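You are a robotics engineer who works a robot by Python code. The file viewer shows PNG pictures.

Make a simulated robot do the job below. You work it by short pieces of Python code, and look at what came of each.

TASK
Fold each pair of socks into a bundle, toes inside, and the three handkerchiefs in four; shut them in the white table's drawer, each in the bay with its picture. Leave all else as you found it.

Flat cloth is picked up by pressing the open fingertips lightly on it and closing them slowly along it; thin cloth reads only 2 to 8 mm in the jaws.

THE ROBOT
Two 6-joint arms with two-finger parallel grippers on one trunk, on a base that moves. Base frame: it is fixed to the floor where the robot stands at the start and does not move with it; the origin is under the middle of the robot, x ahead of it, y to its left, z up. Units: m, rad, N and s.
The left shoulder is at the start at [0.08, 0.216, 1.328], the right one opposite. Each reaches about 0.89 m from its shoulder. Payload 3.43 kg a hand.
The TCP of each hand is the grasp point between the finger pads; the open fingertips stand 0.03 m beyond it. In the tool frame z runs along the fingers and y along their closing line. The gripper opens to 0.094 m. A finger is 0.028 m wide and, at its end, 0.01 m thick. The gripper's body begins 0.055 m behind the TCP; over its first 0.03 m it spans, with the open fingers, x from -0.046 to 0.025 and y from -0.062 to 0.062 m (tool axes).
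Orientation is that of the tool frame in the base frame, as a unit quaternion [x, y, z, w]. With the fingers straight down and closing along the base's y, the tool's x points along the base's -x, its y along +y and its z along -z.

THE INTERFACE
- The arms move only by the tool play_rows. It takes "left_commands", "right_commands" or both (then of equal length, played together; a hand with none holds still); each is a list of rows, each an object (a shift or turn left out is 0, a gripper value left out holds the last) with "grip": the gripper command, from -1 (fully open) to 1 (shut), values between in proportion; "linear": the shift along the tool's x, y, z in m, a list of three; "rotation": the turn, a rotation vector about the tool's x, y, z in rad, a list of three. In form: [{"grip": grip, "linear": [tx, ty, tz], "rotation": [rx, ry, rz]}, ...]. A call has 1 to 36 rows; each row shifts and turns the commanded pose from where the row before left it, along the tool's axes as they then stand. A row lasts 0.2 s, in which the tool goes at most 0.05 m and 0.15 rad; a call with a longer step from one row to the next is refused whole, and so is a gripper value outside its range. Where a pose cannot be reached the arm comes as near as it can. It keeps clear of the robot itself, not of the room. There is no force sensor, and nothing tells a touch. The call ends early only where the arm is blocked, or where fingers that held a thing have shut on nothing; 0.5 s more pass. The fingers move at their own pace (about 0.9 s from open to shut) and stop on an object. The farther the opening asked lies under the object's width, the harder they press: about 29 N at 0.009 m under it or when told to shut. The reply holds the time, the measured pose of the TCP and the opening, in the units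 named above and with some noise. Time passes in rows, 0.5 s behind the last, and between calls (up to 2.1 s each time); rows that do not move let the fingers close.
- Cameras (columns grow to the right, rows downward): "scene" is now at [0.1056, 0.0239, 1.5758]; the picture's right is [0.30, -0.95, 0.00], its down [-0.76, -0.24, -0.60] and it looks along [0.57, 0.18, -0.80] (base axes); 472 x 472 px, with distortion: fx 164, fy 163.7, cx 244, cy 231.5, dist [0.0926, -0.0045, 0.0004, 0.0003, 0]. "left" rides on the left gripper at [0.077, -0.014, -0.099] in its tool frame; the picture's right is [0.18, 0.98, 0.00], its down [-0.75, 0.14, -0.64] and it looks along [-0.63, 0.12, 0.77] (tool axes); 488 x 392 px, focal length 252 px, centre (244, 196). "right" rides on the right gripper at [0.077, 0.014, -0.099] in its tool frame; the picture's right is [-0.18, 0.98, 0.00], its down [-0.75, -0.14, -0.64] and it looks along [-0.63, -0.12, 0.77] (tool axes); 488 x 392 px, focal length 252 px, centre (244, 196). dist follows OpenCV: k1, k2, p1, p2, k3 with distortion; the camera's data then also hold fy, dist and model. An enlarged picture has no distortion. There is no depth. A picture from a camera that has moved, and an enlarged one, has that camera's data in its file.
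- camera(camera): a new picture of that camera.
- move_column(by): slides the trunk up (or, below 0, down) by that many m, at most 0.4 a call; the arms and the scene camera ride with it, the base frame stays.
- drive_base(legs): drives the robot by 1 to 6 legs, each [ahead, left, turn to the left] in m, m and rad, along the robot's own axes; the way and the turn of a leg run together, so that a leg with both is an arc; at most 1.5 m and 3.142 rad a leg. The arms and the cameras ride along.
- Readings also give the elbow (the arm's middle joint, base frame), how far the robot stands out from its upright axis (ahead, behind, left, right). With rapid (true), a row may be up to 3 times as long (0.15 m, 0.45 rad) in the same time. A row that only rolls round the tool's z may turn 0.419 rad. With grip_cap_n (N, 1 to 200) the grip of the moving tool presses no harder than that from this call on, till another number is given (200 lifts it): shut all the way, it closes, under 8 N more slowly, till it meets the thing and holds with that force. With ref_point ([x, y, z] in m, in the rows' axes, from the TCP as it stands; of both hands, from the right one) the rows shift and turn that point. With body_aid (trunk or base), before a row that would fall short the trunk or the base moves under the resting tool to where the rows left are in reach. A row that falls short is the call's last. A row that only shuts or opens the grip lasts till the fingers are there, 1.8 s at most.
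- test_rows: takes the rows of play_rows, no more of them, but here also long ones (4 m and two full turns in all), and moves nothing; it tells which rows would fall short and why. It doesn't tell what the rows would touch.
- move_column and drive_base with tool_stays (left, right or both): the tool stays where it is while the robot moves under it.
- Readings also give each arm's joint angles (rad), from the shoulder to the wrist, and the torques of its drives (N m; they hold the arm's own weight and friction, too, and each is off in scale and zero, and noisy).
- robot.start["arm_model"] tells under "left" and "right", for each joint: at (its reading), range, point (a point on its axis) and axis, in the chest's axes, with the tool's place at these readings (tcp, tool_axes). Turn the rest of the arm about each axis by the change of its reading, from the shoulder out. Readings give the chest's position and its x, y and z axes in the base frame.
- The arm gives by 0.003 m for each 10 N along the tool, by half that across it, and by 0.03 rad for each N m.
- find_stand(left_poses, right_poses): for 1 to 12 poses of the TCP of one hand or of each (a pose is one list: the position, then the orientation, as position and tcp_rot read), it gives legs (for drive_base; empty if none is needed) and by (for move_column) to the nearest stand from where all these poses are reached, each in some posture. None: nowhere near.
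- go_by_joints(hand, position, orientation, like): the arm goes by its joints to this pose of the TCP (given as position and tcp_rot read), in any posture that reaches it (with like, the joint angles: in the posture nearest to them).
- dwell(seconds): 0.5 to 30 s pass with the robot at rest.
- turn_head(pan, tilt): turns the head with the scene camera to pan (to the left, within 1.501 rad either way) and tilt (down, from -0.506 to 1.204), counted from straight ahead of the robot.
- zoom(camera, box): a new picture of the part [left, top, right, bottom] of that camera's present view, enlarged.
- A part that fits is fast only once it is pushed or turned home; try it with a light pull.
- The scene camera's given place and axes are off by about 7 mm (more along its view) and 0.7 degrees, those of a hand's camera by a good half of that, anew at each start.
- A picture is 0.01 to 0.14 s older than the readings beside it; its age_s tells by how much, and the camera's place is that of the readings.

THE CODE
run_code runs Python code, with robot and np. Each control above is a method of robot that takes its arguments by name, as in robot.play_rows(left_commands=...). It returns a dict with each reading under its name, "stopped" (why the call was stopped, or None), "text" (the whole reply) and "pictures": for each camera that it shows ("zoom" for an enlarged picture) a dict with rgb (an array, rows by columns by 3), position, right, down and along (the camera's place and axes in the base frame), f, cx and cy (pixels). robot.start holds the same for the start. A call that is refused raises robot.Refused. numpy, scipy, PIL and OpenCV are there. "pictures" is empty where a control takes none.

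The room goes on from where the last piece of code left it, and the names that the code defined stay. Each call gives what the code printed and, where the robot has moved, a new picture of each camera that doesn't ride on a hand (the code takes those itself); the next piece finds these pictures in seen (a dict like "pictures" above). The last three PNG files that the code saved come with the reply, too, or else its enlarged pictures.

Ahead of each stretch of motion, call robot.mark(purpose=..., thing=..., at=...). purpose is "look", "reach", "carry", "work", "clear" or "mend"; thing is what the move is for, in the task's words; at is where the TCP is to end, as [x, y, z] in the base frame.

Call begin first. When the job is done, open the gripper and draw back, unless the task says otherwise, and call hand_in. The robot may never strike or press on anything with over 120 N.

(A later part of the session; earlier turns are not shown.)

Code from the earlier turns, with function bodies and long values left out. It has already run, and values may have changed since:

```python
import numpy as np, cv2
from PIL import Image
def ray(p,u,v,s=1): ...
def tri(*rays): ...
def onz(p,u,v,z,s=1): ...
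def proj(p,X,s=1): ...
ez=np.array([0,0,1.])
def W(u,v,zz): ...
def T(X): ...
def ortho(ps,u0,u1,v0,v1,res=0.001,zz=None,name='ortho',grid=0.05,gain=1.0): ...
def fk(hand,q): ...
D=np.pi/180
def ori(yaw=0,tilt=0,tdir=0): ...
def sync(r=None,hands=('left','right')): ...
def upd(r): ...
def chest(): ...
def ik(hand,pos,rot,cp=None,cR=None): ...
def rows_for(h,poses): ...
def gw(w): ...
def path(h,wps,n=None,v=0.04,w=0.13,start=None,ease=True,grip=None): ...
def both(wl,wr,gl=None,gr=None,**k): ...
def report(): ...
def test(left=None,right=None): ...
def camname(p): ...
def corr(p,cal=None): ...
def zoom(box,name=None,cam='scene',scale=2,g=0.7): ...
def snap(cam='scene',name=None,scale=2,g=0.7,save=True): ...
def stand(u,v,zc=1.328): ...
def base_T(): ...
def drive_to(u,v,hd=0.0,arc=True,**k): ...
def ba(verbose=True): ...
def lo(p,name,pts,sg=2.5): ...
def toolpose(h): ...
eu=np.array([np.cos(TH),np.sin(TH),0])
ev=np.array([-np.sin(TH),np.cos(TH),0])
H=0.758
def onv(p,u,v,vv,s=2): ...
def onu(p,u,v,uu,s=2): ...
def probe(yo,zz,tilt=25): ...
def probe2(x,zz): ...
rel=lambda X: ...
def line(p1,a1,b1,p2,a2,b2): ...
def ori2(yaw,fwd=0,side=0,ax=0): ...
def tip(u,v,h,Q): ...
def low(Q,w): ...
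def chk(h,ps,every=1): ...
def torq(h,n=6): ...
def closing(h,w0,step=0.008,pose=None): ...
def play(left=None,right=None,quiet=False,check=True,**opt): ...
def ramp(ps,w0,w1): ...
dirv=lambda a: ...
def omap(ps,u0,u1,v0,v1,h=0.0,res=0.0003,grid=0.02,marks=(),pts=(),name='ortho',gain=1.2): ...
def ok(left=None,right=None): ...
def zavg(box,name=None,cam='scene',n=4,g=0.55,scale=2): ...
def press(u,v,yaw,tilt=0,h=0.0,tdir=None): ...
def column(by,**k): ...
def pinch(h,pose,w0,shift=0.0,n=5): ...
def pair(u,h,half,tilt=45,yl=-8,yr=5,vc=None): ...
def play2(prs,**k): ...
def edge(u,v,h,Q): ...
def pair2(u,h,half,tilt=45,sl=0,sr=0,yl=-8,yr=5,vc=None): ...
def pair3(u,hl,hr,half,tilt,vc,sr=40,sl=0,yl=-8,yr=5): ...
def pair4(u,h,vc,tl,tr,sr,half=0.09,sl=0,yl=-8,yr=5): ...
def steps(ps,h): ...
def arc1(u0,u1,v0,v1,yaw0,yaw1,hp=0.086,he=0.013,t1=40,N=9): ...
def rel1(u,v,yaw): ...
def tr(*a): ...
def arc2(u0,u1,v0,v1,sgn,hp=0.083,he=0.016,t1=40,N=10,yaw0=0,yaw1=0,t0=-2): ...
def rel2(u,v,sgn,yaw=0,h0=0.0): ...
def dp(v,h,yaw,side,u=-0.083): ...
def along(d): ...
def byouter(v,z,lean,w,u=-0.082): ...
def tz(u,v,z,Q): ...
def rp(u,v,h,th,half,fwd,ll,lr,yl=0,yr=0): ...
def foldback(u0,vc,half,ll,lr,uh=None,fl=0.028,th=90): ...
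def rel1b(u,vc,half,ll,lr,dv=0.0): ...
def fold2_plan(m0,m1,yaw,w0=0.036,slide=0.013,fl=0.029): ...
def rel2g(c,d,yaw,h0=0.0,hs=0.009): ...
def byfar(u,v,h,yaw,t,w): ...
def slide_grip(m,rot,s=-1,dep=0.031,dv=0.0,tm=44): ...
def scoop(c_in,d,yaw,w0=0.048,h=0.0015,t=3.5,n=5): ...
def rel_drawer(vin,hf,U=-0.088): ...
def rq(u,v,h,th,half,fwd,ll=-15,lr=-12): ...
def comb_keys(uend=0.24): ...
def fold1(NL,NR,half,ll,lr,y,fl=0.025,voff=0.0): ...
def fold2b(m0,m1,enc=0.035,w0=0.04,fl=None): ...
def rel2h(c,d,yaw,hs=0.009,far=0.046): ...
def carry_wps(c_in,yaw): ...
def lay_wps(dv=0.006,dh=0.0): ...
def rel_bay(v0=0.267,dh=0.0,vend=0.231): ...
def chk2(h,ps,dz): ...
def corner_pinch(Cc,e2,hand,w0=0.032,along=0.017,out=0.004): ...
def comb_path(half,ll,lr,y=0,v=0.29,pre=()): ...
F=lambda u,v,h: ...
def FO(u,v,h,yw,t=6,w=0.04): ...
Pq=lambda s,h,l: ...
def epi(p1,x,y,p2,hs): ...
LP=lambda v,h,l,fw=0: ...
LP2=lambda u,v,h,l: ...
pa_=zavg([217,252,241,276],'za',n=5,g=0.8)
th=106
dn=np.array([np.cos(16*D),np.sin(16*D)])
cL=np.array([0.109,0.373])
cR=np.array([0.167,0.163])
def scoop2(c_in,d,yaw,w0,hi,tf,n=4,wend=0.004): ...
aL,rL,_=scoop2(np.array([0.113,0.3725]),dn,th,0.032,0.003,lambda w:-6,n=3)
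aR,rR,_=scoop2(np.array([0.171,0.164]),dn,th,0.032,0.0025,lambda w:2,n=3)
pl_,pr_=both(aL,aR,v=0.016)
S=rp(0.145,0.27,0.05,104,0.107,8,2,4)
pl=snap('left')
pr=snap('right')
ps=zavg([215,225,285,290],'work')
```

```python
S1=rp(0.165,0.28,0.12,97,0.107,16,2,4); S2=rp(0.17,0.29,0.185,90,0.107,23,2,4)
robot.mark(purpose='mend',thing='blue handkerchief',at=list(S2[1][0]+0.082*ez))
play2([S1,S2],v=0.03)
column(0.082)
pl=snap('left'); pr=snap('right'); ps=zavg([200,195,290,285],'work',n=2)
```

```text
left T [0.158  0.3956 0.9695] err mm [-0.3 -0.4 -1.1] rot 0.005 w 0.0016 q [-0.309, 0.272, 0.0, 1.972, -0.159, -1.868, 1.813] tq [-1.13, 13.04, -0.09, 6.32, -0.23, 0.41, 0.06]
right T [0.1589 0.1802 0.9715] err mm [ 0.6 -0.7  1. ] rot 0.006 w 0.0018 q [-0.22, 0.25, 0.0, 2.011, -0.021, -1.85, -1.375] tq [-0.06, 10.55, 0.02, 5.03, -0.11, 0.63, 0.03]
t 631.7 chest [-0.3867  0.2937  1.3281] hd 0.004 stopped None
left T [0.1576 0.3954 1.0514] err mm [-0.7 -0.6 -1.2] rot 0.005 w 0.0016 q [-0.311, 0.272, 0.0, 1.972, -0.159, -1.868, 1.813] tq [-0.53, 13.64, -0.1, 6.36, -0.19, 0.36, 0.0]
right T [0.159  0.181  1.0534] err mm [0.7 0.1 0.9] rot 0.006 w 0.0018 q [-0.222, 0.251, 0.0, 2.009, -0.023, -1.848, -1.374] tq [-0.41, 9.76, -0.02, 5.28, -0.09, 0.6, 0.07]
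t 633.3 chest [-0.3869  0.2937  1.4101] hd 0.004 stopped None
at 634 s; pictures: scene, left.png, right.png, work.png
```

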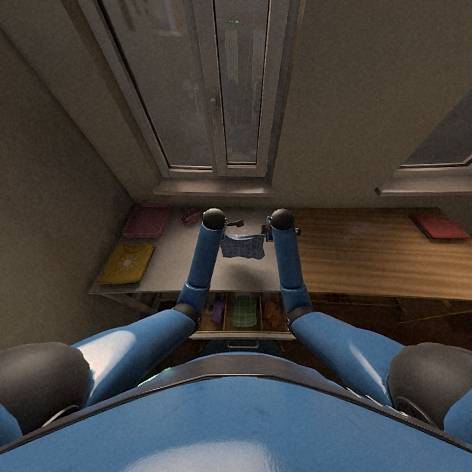

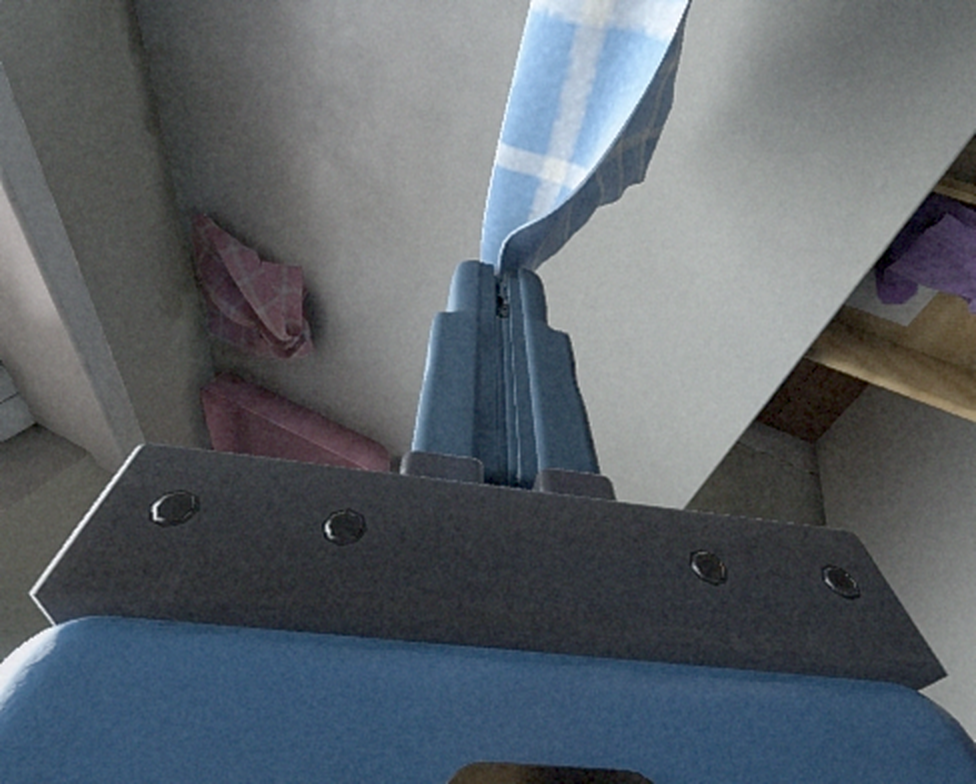

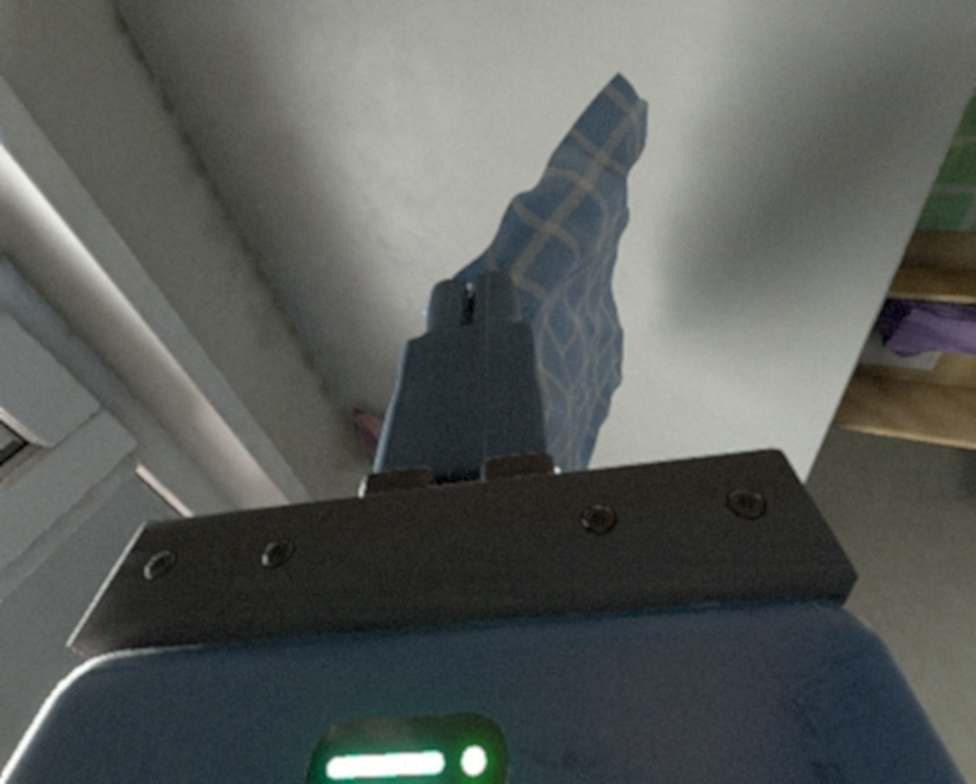

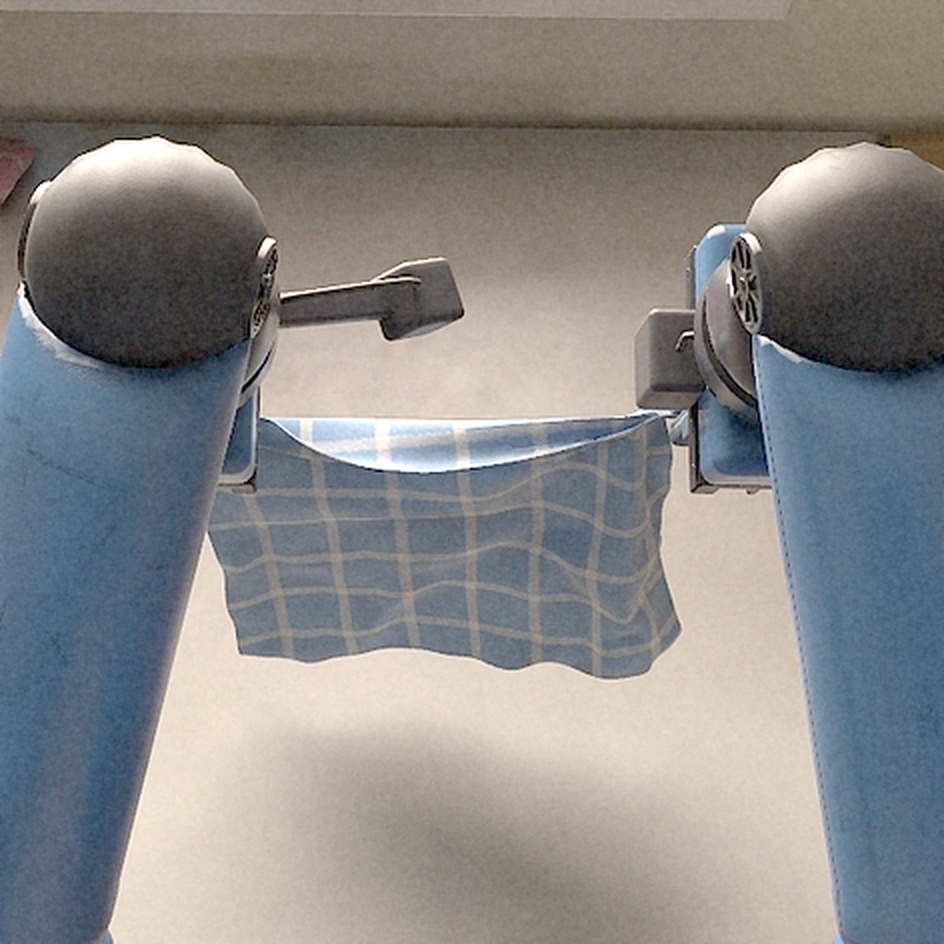

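```python
half=0.107
keys=[(0.0,0.257,33),(-0.048,0.226,32),(-0.045,0.2,29),(0.0,0.194,26),(0.06,0.175,22),(0.125,0.133,17),(0.175,0.102,14),(0.24,0.09,13)]
prs=[rp(u,0.285,h,90,half,fw,2,4) for u,h,fw in keys]
pl_,pr_=both([p[0] for p in prs],[p[1] for p in prs],v=0.03)
robot.mark(purpose='work',thing='blue handkerchief',at=list(pr_[-1][0]))
play(pl_,pr_)
pl=snap('left'); pr=snap('right'); ps=zavg([205,225,290,300],'work')
```

```text
left T [0.2328 0.3908 0.8772] err mm [-0.5 -0.1 -0. ] rot 0.013 w 0.0016 q [-0.257, 0.449, 0.0, 1.164, -0.098, -1.395, 1.84] tq [-0.9, 16.92, -0.07, 6.91, -0.18, 0.15, 0.06]
right T [0.2338 0.1748 0.879 ] err mm [ 0.5 -1.1  1.8] rot 0.004 w 0.0018 q [-0.161, 0.419, 0.0, 1.218, 0.035, -1.396, -1.417] tq [-0.5, 13.55, -0.18, 6.05, -0.08, 0.39, 0.09]
t 639.2 chest [-0.3878  0.2937  1.4102] hd 0.004 stopped None
at 639 s; pictures: scene, left.png, right.png, work.png
```

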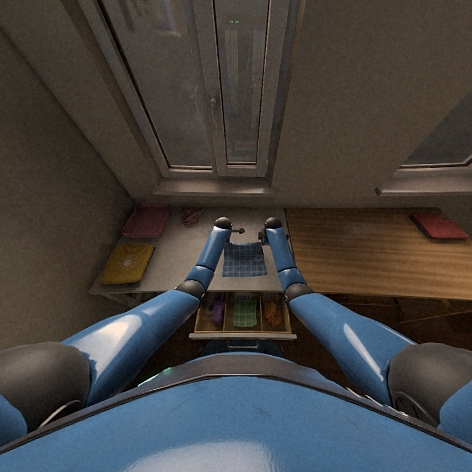

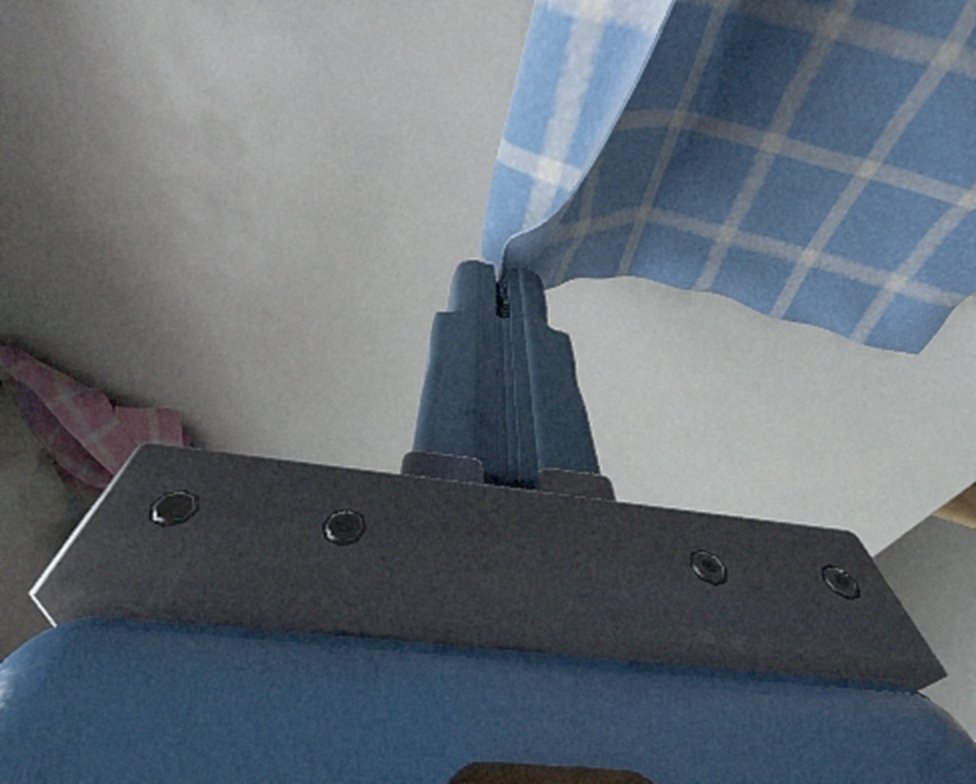

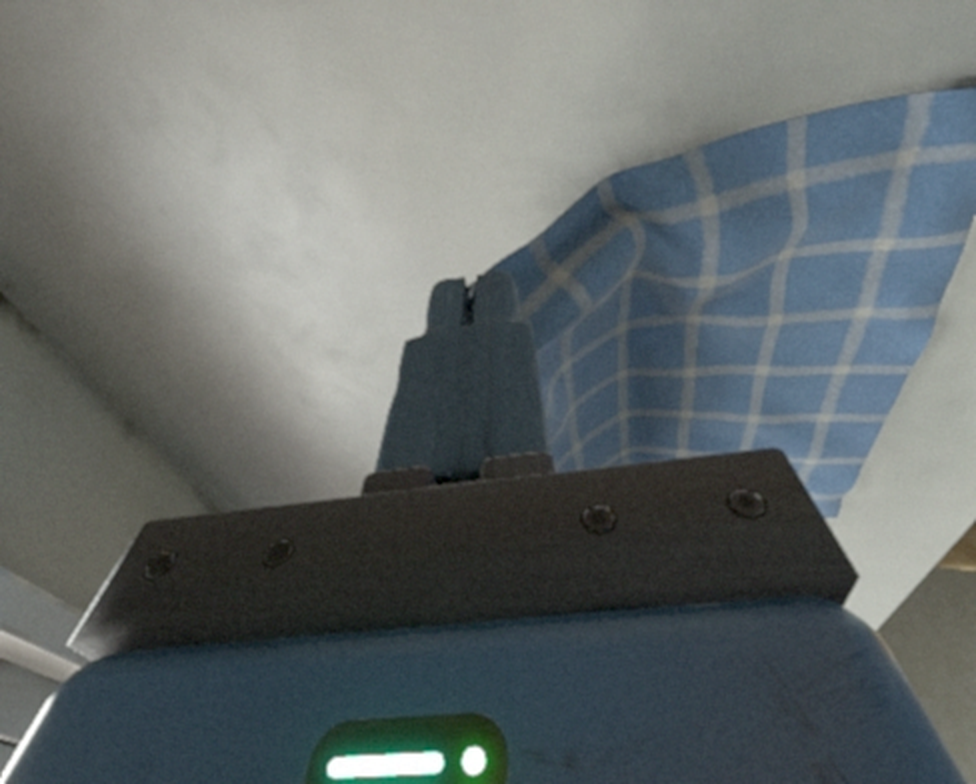

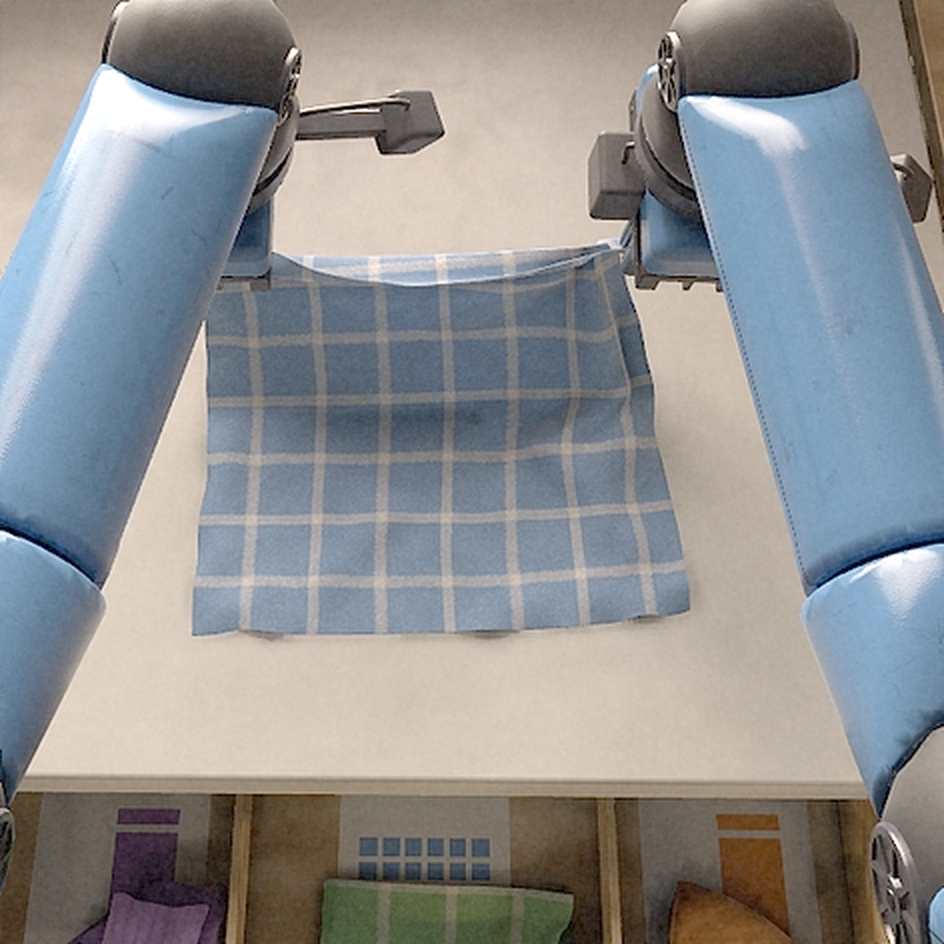

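```python
column(-0.205,tool_stays='both')
def RP(u,h,fw): return rp(u,0.285,h,92,0.107,fw,0,0)
prs=[RP(0.268,0.06,9),RP(0.285,0.03,5),RP(0.29,0.013,2)]
pl_,pr_=both([p[0] for p in prs],[p[1] for p in prs],v=0.02)
s=[(0.29,0.012,1,0.034),(0.29,0.012,1,None),(0.291,0.010,1,None),(0.303,0.008,2,None),(0.32,0.008,3,None),(0.333,0.008,4,None),(0.335,0.018,5,None),(0.33,0.034,6,None)]
for u,h,fw,w in s:
    L,Rr=RP(u,h,fw); g=None if w is None else gw(w); pl_.append([*L,g]); pr_.append([*Rr,g])
robot.mark(purpose='work',thing='blue handkerchief',at=list(pr_[-1][0]))
print(ok(pl_,pr_))
play(pl_,pr_)
pl=snap('left'); pr=snap('right'); ps=zavg([200,200,295,285],'work')
```

```text
left T [0.2335 0.3918 0.877 ] err mm [ 0.2  0.8 -0.2] rot 0.007 w 0.0016 q [-0.253, 0.583, 0.0, 1.606, -0.101, -1.974, 1.78] tq [-0.67, 18.41, -0.09, 5.8, -0.18, 0.27, 0.07]
right T [0.2351 0.175  0.8798] err mm [ 1.8 -0.9  2.6] rot 0.004 w 0.0018 q [-0.161, 0.562, 0.0, 1.653, 0.037, -1.974, -1.396] tq [0.17, 14.63, 0.0, 4.38, -0.08, 0.47, 0.07]
t 642.7 chest [-0.3866  0.2938  1.2054] hd 0.004 stopped None
(True, 'every row is in reach')
left T [0.3229 0.3929 0.8218] err mm [-0.3  1.  -0. ] rot 0.004 w 0.0336 q [-0.195, 0.871, 0.0, 0.897, -0.024, -1.662, 1.796] tq [-0.86, 22.69, -0.04, 6.8, -0.05, 0.03, 0.06]
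right T [0.332  0.1766 0.8236] err mm [ 1.4 -1.4  1.8] rot 0.006 w 0.0338 q [-0.154, 0.89, 0.0, 0.866, -0.019, -1.651, -1.449] tq [-0.27, 19.55, -0.54, 5.46, -0.01, 0.32, 0.02]
t 646.1 chest [-0.3864  0.2937  1.2055] hd 0.004 stopped None
at 646 s; pictures: scene, left.png, right.png, work.png
```

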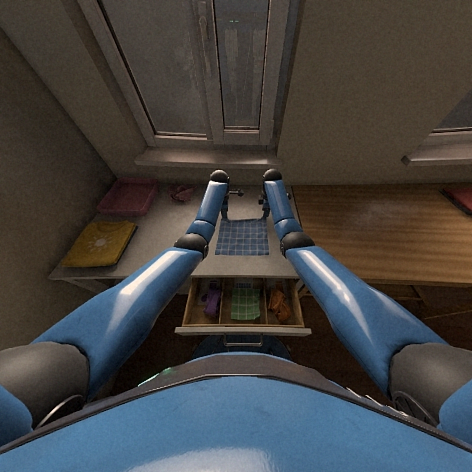

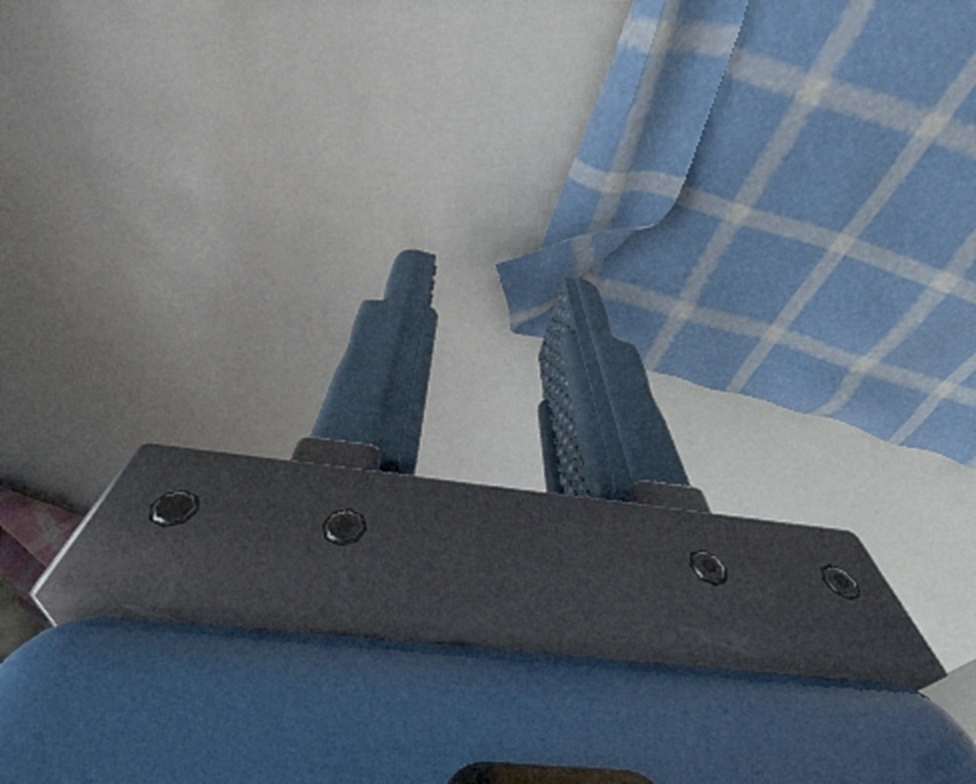

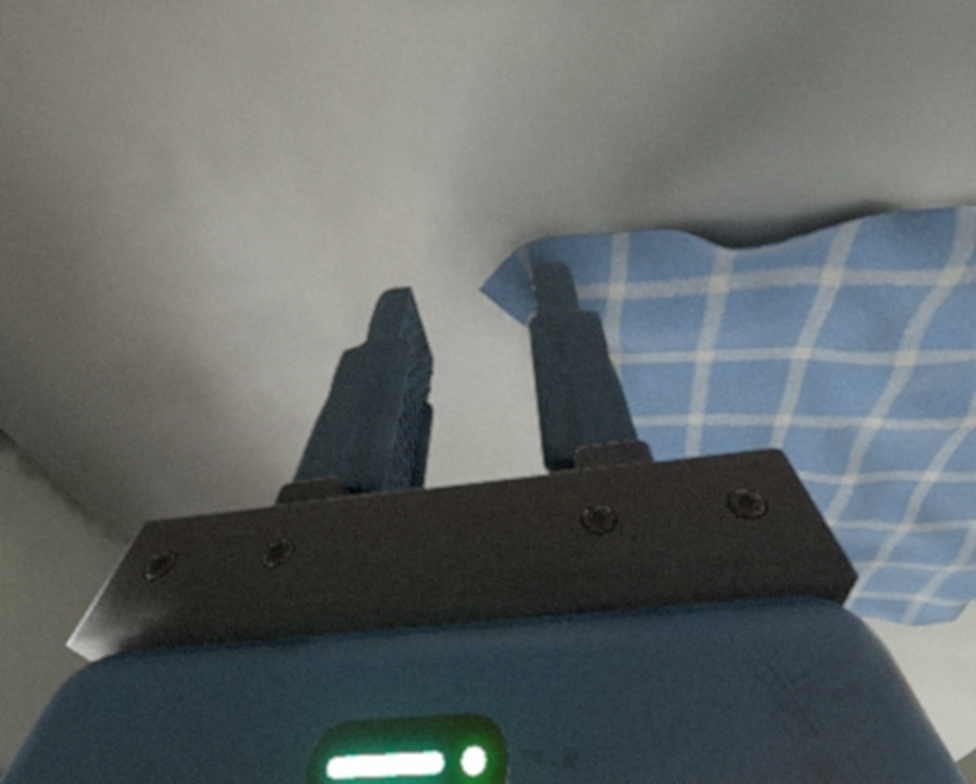

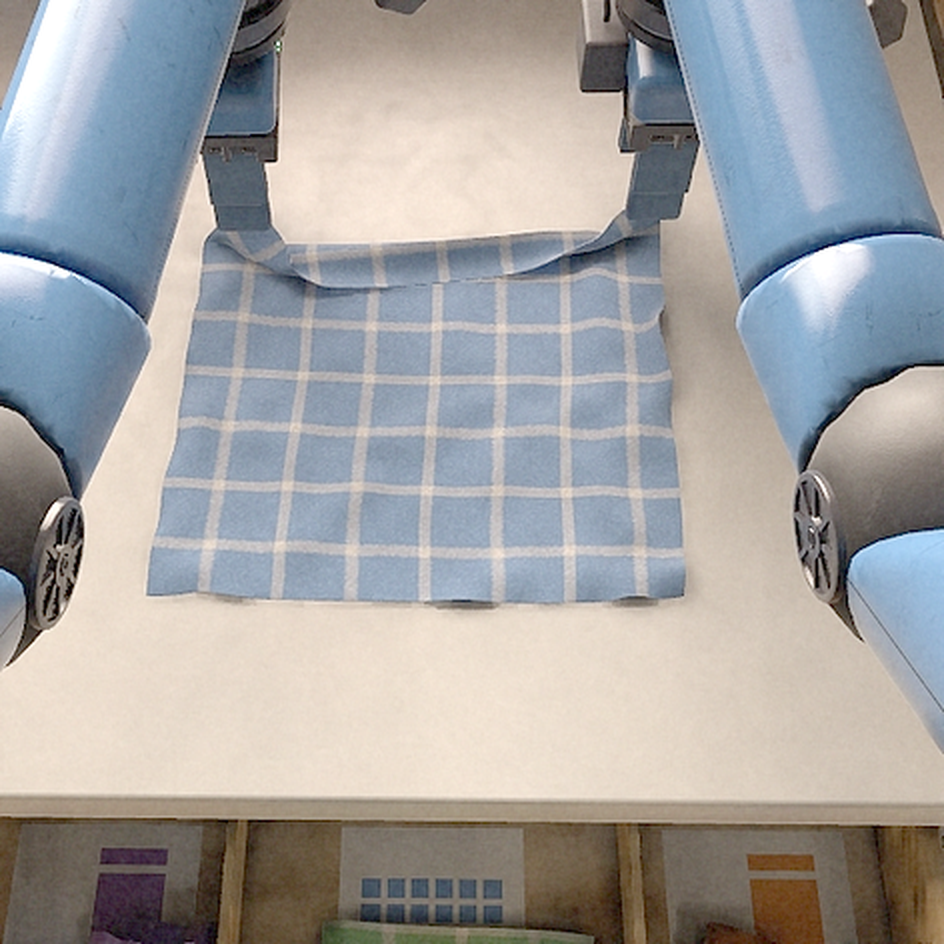

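```python
f=omap([ps],0.04,0.35,0.14,0.44,0.002,res=0.00035)
print('flap edge',tr((pl,727,68),(ps,380,287)),tr((pl,684,186),(ps,318,287)),'fold',tr((pl,620,33),(ps,374,244)),'corner L',tr((pl,498,264),(ps,268,228)))
print('R corner',T(onz(pr,481,290,H+0.004,2)),T(onz(pr,481,290,H+0.015,2)))
```

```text
flap edge (array([0.283, 0.322, 0.761]), 0.0031) (array([0.281, 0.353, 0.763]), 0.0009) fold (array([0.312, 0.324, 0.762]), 0.0008) corner L (array([0.325, 0.386, 0.763]), 0.0051)
R corner [0.3379 0.1841 0.762 ] [0.3356 0.1782 0.773 ]
at 646 s; pictures: ortho.png
```

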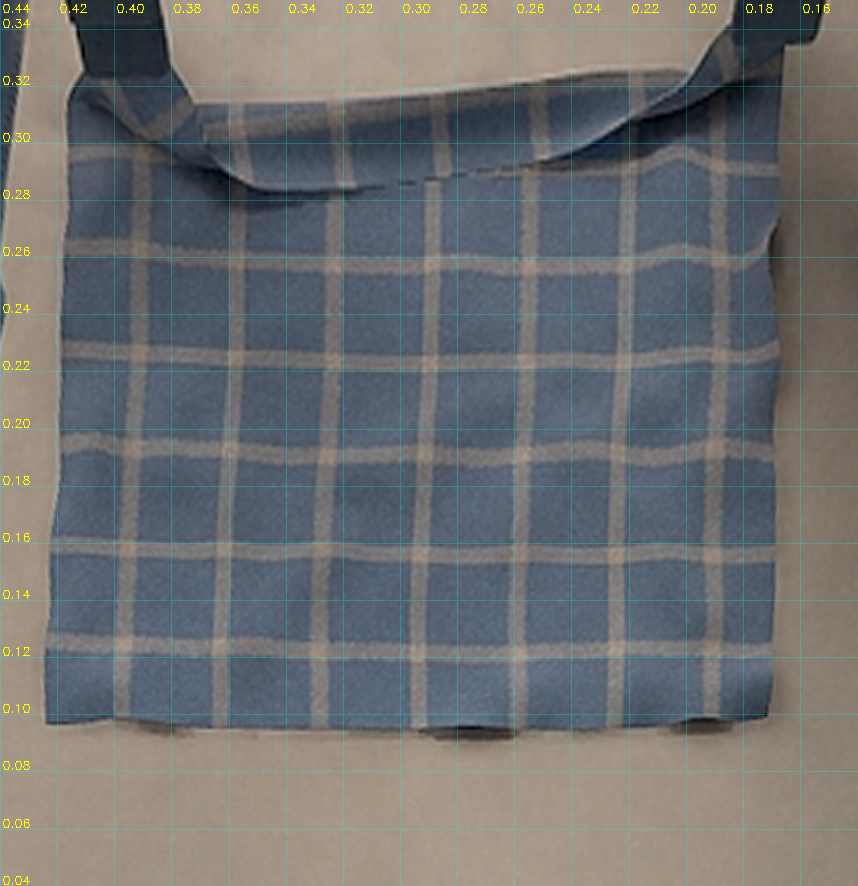

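```python
robot.mark(purpose='mend',thing='blue handkerchief',at=list(tip(0.31,0.315,0.002,ori(90))[0]))
column(-0.062,tool_stays='both')
Qf=ori(91,0.7,0)
Pw=lambda w,h=0.0018: tip(0.270+w/2,0.314,h,Qf)
pl_,pr_=both([tip(0.295,0.345,0.036,ori(91,6,0)),Pw(0.014,0.016),Pw(0.014)],[tip(0.325,0.14,0.042,ori(91,8,0)),tip(0.325,0.125,0.045,ori(91,8,0))],gl=gw(0.014),v=0.018)
ws=np.linspace(0.014,0.08,8)[1:]
rows=[[*Pw(0.014),None],[*Pw(0.014),gw(ws[0])]]+[[*Pw(ws[i]),gw(ws[min(i+1,len(ws)-1)])] for i in range(len(ws))]+[[*Pw(0.08),None]]*2+[[*Pw(0.08,0.012),None],[*tip(0.312,0.322,0.032,ori(91,3,0)),None]]
back=path('left',[tip(0.325,0.40,0.04,ori(90,6,0))],start=rows[-1][:2],v=0.03,grip=gw(0.034))
allL=pl_+rows+back
allR=pr_+[[*pr_[-1][:2],None]]*(len(rows))+path('right',[tip(0.325,0.178,0.04,ori(90,6,0))],start=pr_[-1][:2],n=len(back))
print(steps(allL,'left'),ok(allL,allR))
play(allL,allR)
pl=snap('left'); pr=snap('right'); ps=zavg([195,185,300,280],'work')
```

```text
left T [0.3236 0.3927 0.8224] err mm [0.4 0.9 0.6] rot 0.004 w 0.0336 q [-0.195, 0.913, 0.0, 1.009, -0.024, -1.815, 1.792] tq [-0.79, 23.01, -0.08, 6.36, -0.06, 0.18, 0.06]
right T [0.3328 0.1769 0.8241] err mm [ 2.2 -1.   2.3] rot 0.006 w 0.0338 q [-0.155, 0.932, 0.0, 0.977, -0.019, -1.805, -1.452] tq [-0.18, 18.99, -0.35, 5.05, -0.06, 0.31, 0.06]
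t 647.8 chest [-0.3866  0.2938  1.1445] hd 0.004 stopped None
(np.float64(0.026408721234254477), 0.04014257279586958) (True, 'every row is in reach')
left T [0.3216 0.4004 0.8272] err mm [-0.2  0.4 -0.6] rot 0.006 w 0.0342 q [-0.183, 0.909, 0.0, 1.031, -0.024, -1.84, 1.745] tq [-1.24, 24.03, -0.1, 6.27, -0.16, 0.12, 0.1]
right T [0.3236 0.1775 0.8298] err mm [ 1.7 -0.5  2. ] rot 0.007 w 0.0338 q [-0.159, 0.902, 0.0, 1.054, -0.024, -1.848, -1.417] tq [0.08, 18.78, -0.22, 5.57, 0.0, 0.18, -0.01]
t 653.7 chest [-0.3868  0.2936  1.1446] hd 0.004 stopped None
at 654 s; pictures: scene, left.png, right.png, work.png
```

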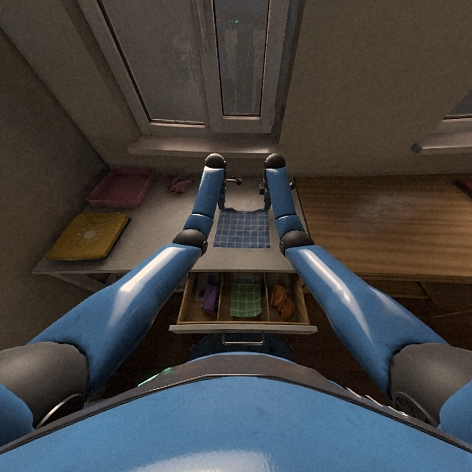

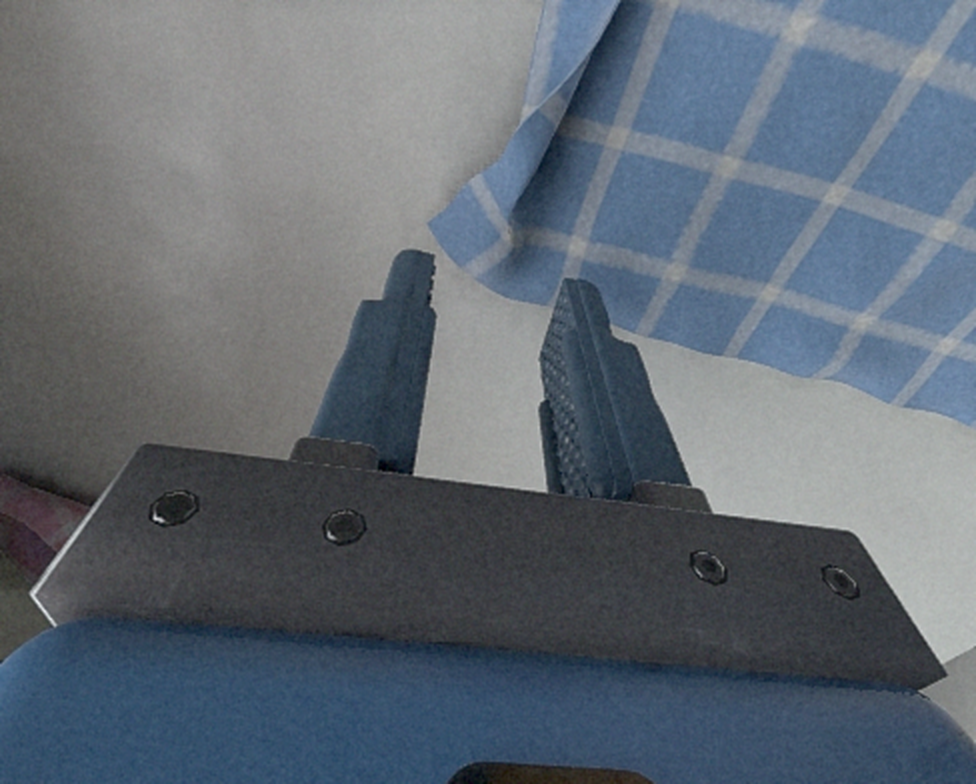

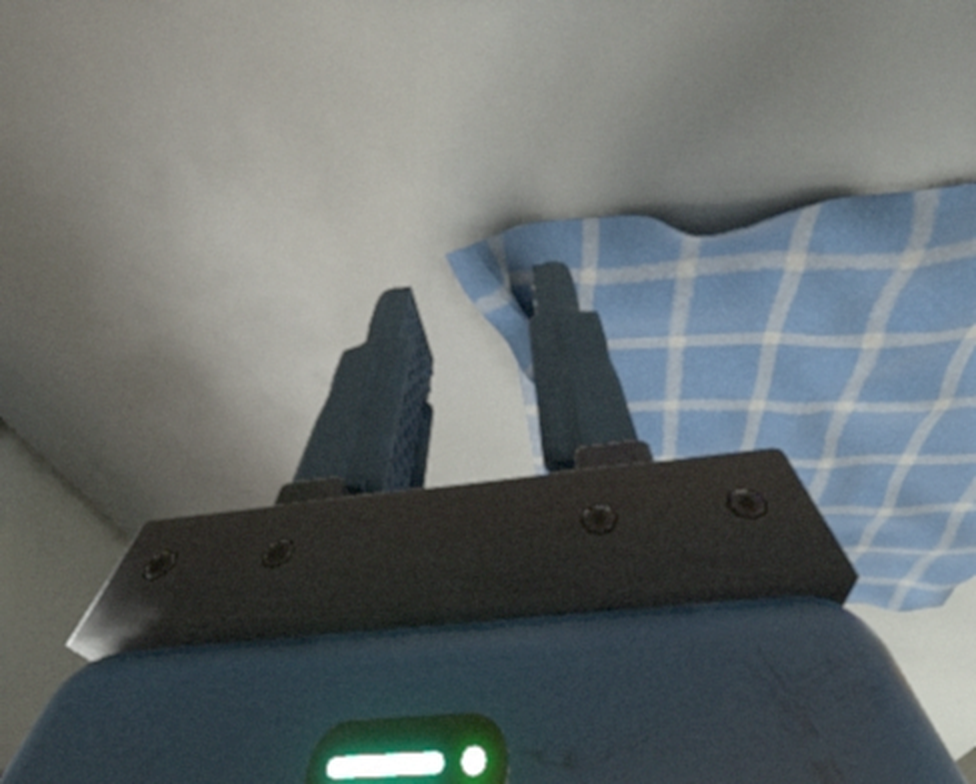

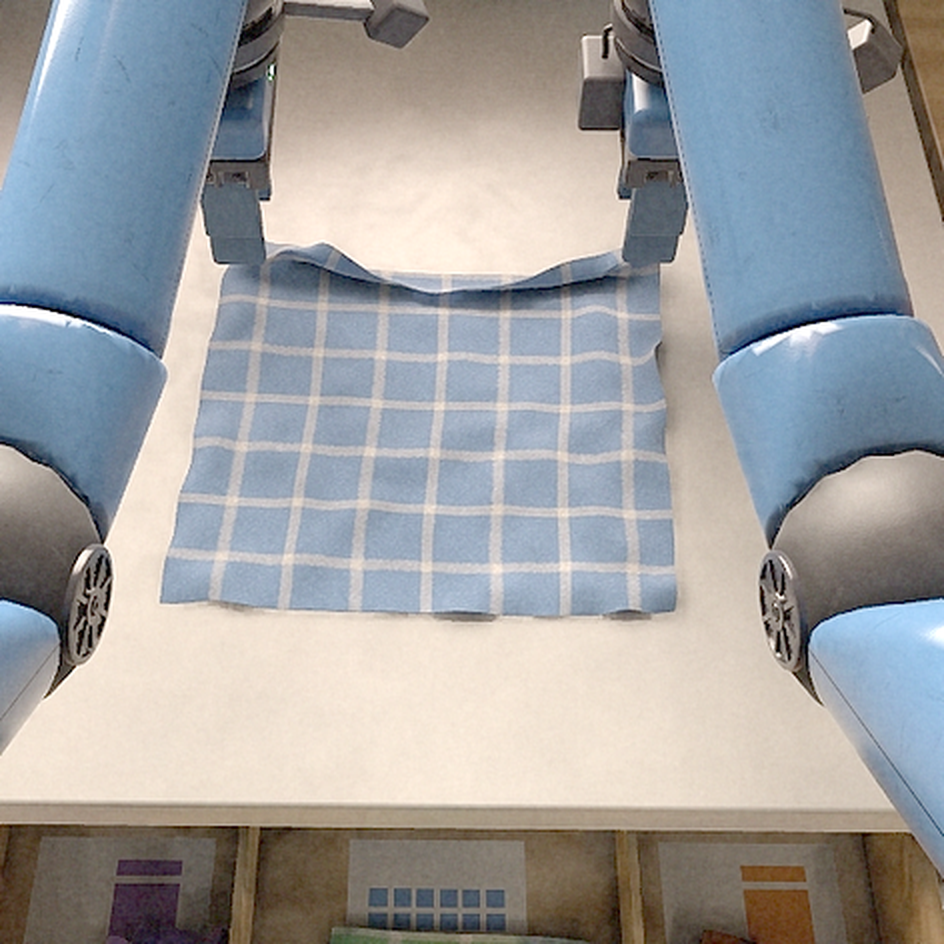

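```python
Q0=ori(0,5,0)
Pp=lambda u,h: tip(u,0.295,h,Q0)
robot.mark(purpose='mend',thing='blue handkerchief',at=list(Pp(0.322,0.003)[0]))
pl_=path('left',[tip(0.29,0.37,0.05,ori(50,10,0)),tip(0.262,0.305,0.03,ori(8,8,0)),Pp(0.264,0.008)],v=0.03,w=0.145,grip=gw(0.05))
pr_=path('right',[tip(0.325,0.135,0.045,ori(90,8,0))],n=6)
pl_+=[[*Pp(u,0.0075),None] for u in (0.276,0.29,0.304,0.316,0.322)]+[[*Pp(0.322,0.003),None]]*15+[[*Pp(0.322,0.012),None],[*tip(0.322,0.297,0.03,Q0),None]]
back=path('left',[tip(0.32,0.33,0.052,ori(22,8,0)),tip(0.328,0.40,0.04,ori(90,6,0))],start=pl_[-1][:2],v=0.03,w=0.145); back[2][2]=gw(0.034)
pr_+=[[*pr_[-1][:2],None]]*(len(pl_)+len(back)-6-6); pr_+=path('right',[tip(0.328,0.182,0.04,ori(90,6,0))],start=pr_[-1][:2],n=6)
pl_+=back
print(len(pl_),steps(pl_,'left'),ok(pl_,pr_))
play(pl_,pr_)
pl=snap('left'); pr=snap('right'); ps=zavg([195,185,300,280],'work')
```

```text
46 (np.float64(0.018110770276274838), 0.14403717153999057) (True, 'every row is in reach')
left T [0.3244 0.4006 0.8274] err mm [-0.5  0.6 -0.4] rot 0.011 w 0.0342 q [-0.182, 0.913, 0.0, 1.023, -0.021, -1.827, 1.749] tq [-0.83, 23.7, -0.09, 6.36, -0.09, 0.2, 0.01]
right T [0.3262 0.1811 0.8297] err mm [ 1.3 -0.9  1.9] rot 0.005 w 0.0338 q [-0.164, 0.915, 0.0, 1.028, -0.023, -1.838, -1.412] tq [0.19, 18.79, 0.08, 5.19, 0.0, 0.1, 0.04]
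t 664.0 chest [-0.3868  0.2936  1.1446] hd 0.004 stopped None
at 664 s; pictures: scene, left.png, right.png, work.png
```

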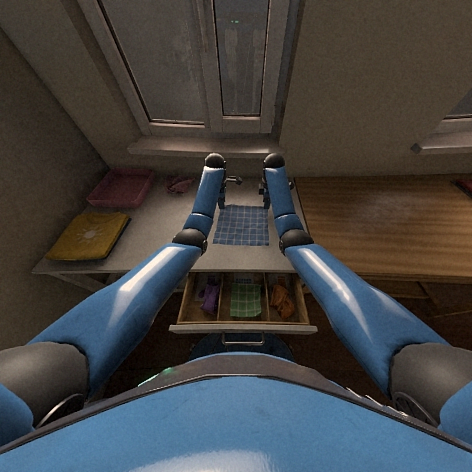

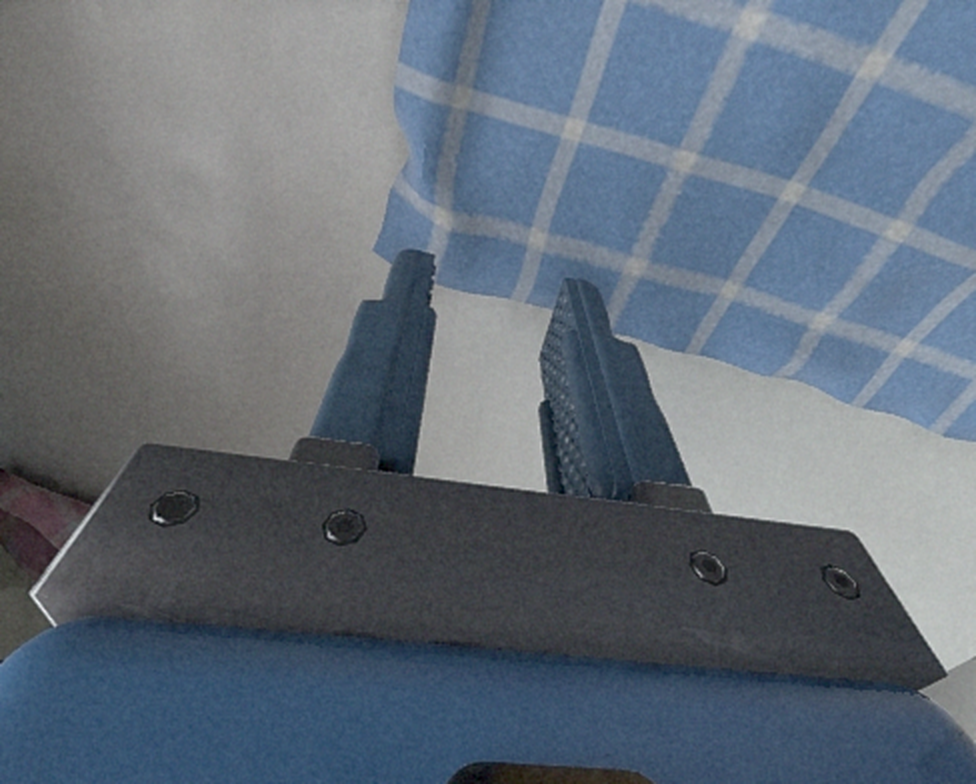

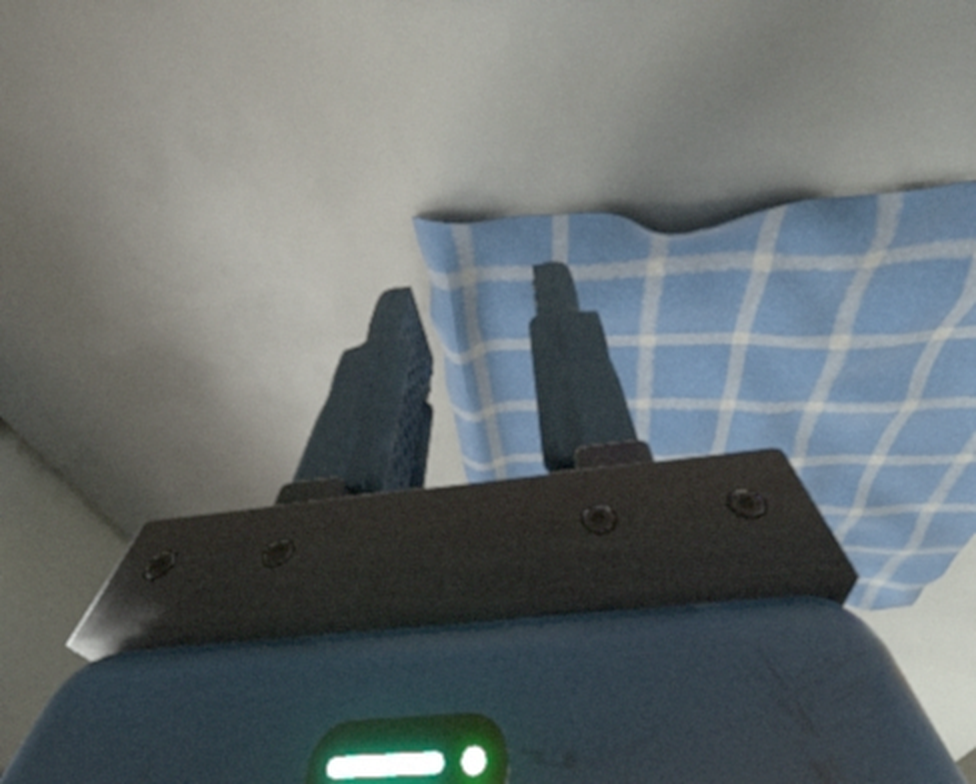

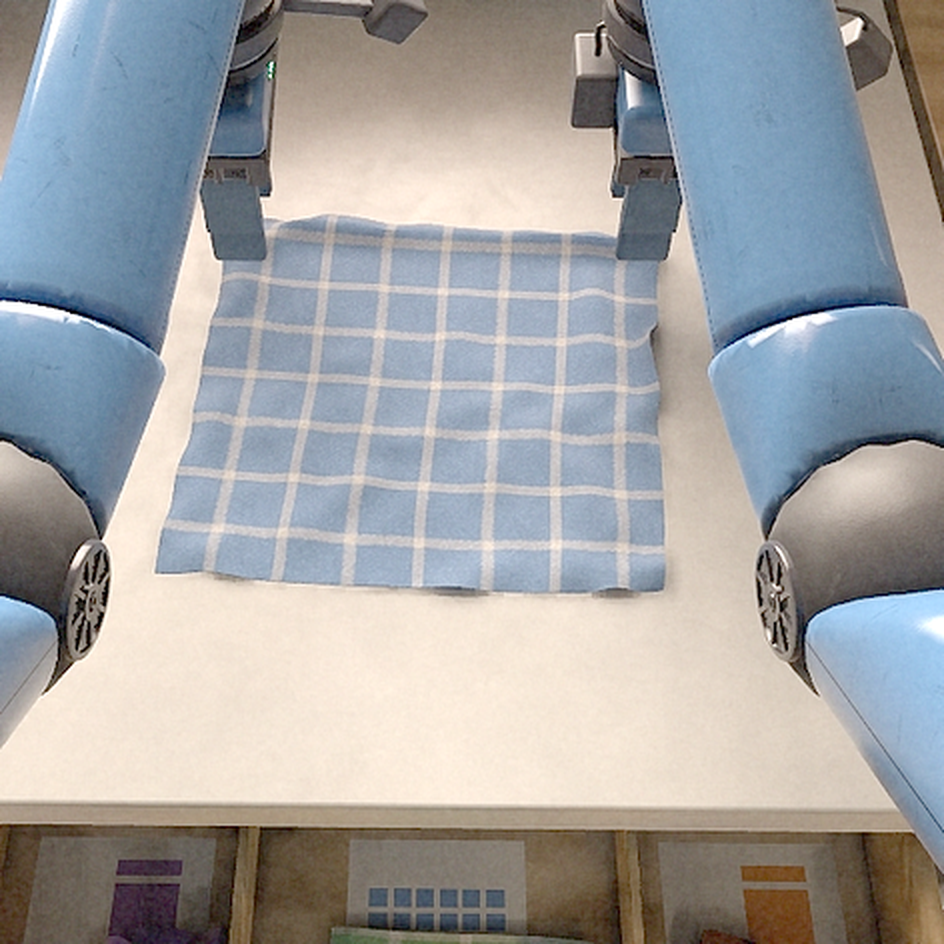

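```python
CLf=T(onz(pl,374,248,H+0.004,2))[:2]; eL=T(onz(pl,404,20,H+0.007,2))[:2]
CRf=T(onz(pr,415,218,H+0.007,2))[:2]; eR=T(onz(pr,455,400,H+0.007,2))[:2]
print(CLf,eL,CRf,eR,T(onz(pl,397,185,H+0.007,2)),tr((pl,397,72),(ps,331,216)),tr((pr,441,342),(ps,567,234)))
f=omap([pl],0.30,0.39,0.34,0.44,0.004,name='o1'); f=omap([pr],0.30,0.39,0.14,0.24,0.005,name='o2')
Image.fromarray(np.hstack([np.array(Image.open('o1.png')),np.array(Image.open('o2.png'))])).resize((1332,600)).save('oo.png')
```

```text
[0.3715 0.4072] [0.3663 0.3414] [0.35   0.1606] [0.3545 0.2419] [0.3646 0.3832 0.765 ] (array([0.368, 0.354, 0.762]), 0.0005) (array([0.356, 0.215, 0.76 ]), 0.0009)
at 664 s; pictures: o1.png, o2.png, oo.png
```

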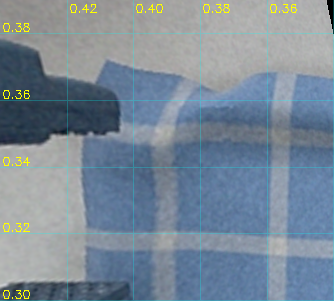

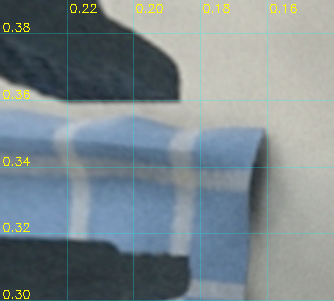

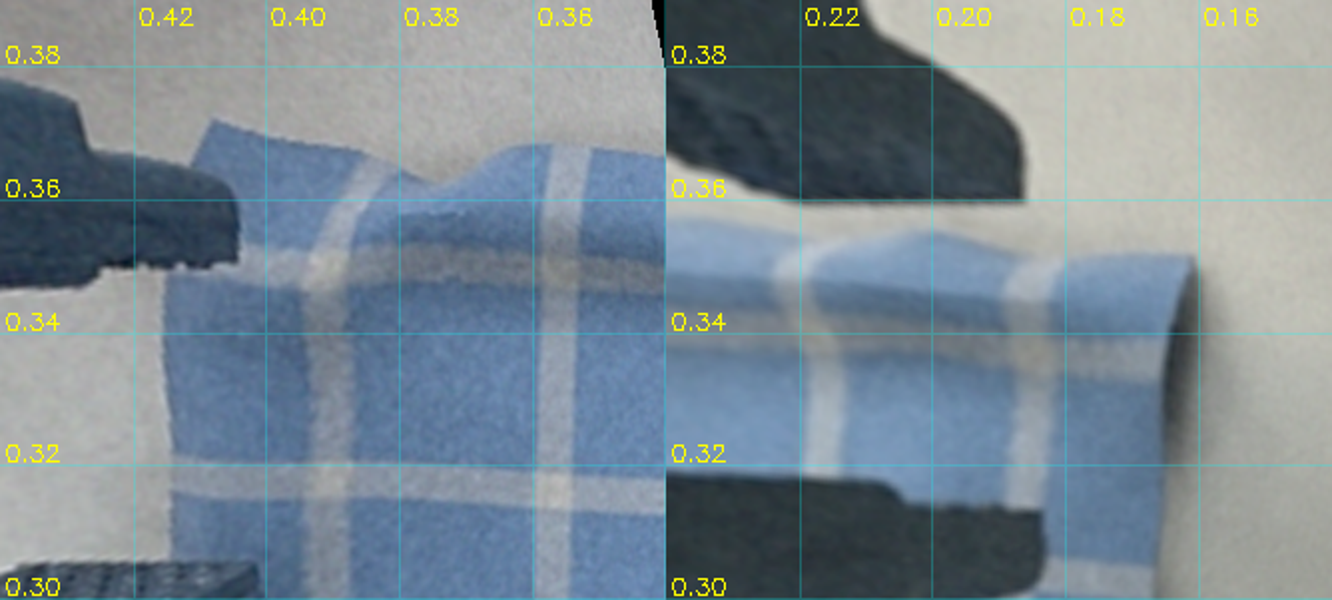

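```python
th=87; dn=np.array([np.cos((th-90)*D),np.sin((th-90)*D)])
def PN(c,w,hi,fw,du=0.0):
    """near pad's lower edge at c+du*dn"""
    Q=ori(th,fw,th-90); y=Q.apply([0,1,0]); y=y if y@eu>0 else -y; q=c+du*dn
    return (W(q[0],q[1],H+hi)+y*w/2-0.03*Q.apply([0,0,1]),Q)
cl=np.array([0.3395,0.3975]); cr=np.array([0.3265,0.1845])
robot.mark(purpose='reach',thing='blue handkerchief',at=list(PN(cr,0.029,0.001,0,-0.048)[0]))
pl_,pr_=both([PN(cl,0.016,0.024,7),PN(cl,0.016,0.003,7)],[PN(cr,0.016,0.024,7),PN(cr,0.016,0.003,7)],gl=gw(0.016),gr=gw(0.016),v=0.012)
seq=[(0.016,0.003,7,0,0.023),(0.023,0.003,7,0,0.029),(0.029,0.003,7,0,None),(0.029,0.0027,6,-0.008,None),(0.029,0.002,3.5,-0.022,None),(0.029,0.0012,1,-0.038,None),(0.029,0.0005,0,-0.048,None),(0.029,0.0005,0,-0.048,None)]
for w,hi,fw,du,g in seq:
    for c,ps_ in ((cl,pl_),(cr,pr_)): ps_.append([*PN(c,w,hi,fw,du),None if g is None else gw(g)])
print(ok(pl_,pr_))
play(pl_,pr_)
pl=snap('left'); pr=snap('right'); ps=zavg([195,185,300,280],'work')
```

```text
(True, 'every row is in reach')
left T [0.3065 0.4    0.7912] err mm [0.4 0.7 2.7] rot 0.009 w 0.0288 q [-0.182, 0.901, 0.0, 0.935, -0.003, -1.829, 1.698] tq [-0.68, 18.56, -0.1, 4.81, 0.06, -0.25, 0.06]
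right T [0.2939 0.185  0.7912] err mm [ 0.9 -1.3  2.7] rot 0.004 w 0.0288 q [-0.173, 0.846, 0.0, 1.042, -0.003, -1.885, -1.342] tq [-0.32, 17.86, 0.01, 4.43, 0.01, 0.17, 0.09]
t 667.1 chest [-0.3876  0.2937  1.1446] hd 0.004 stopped None
at 667 s; pictures: scene, left.png, right.png, work.png
```

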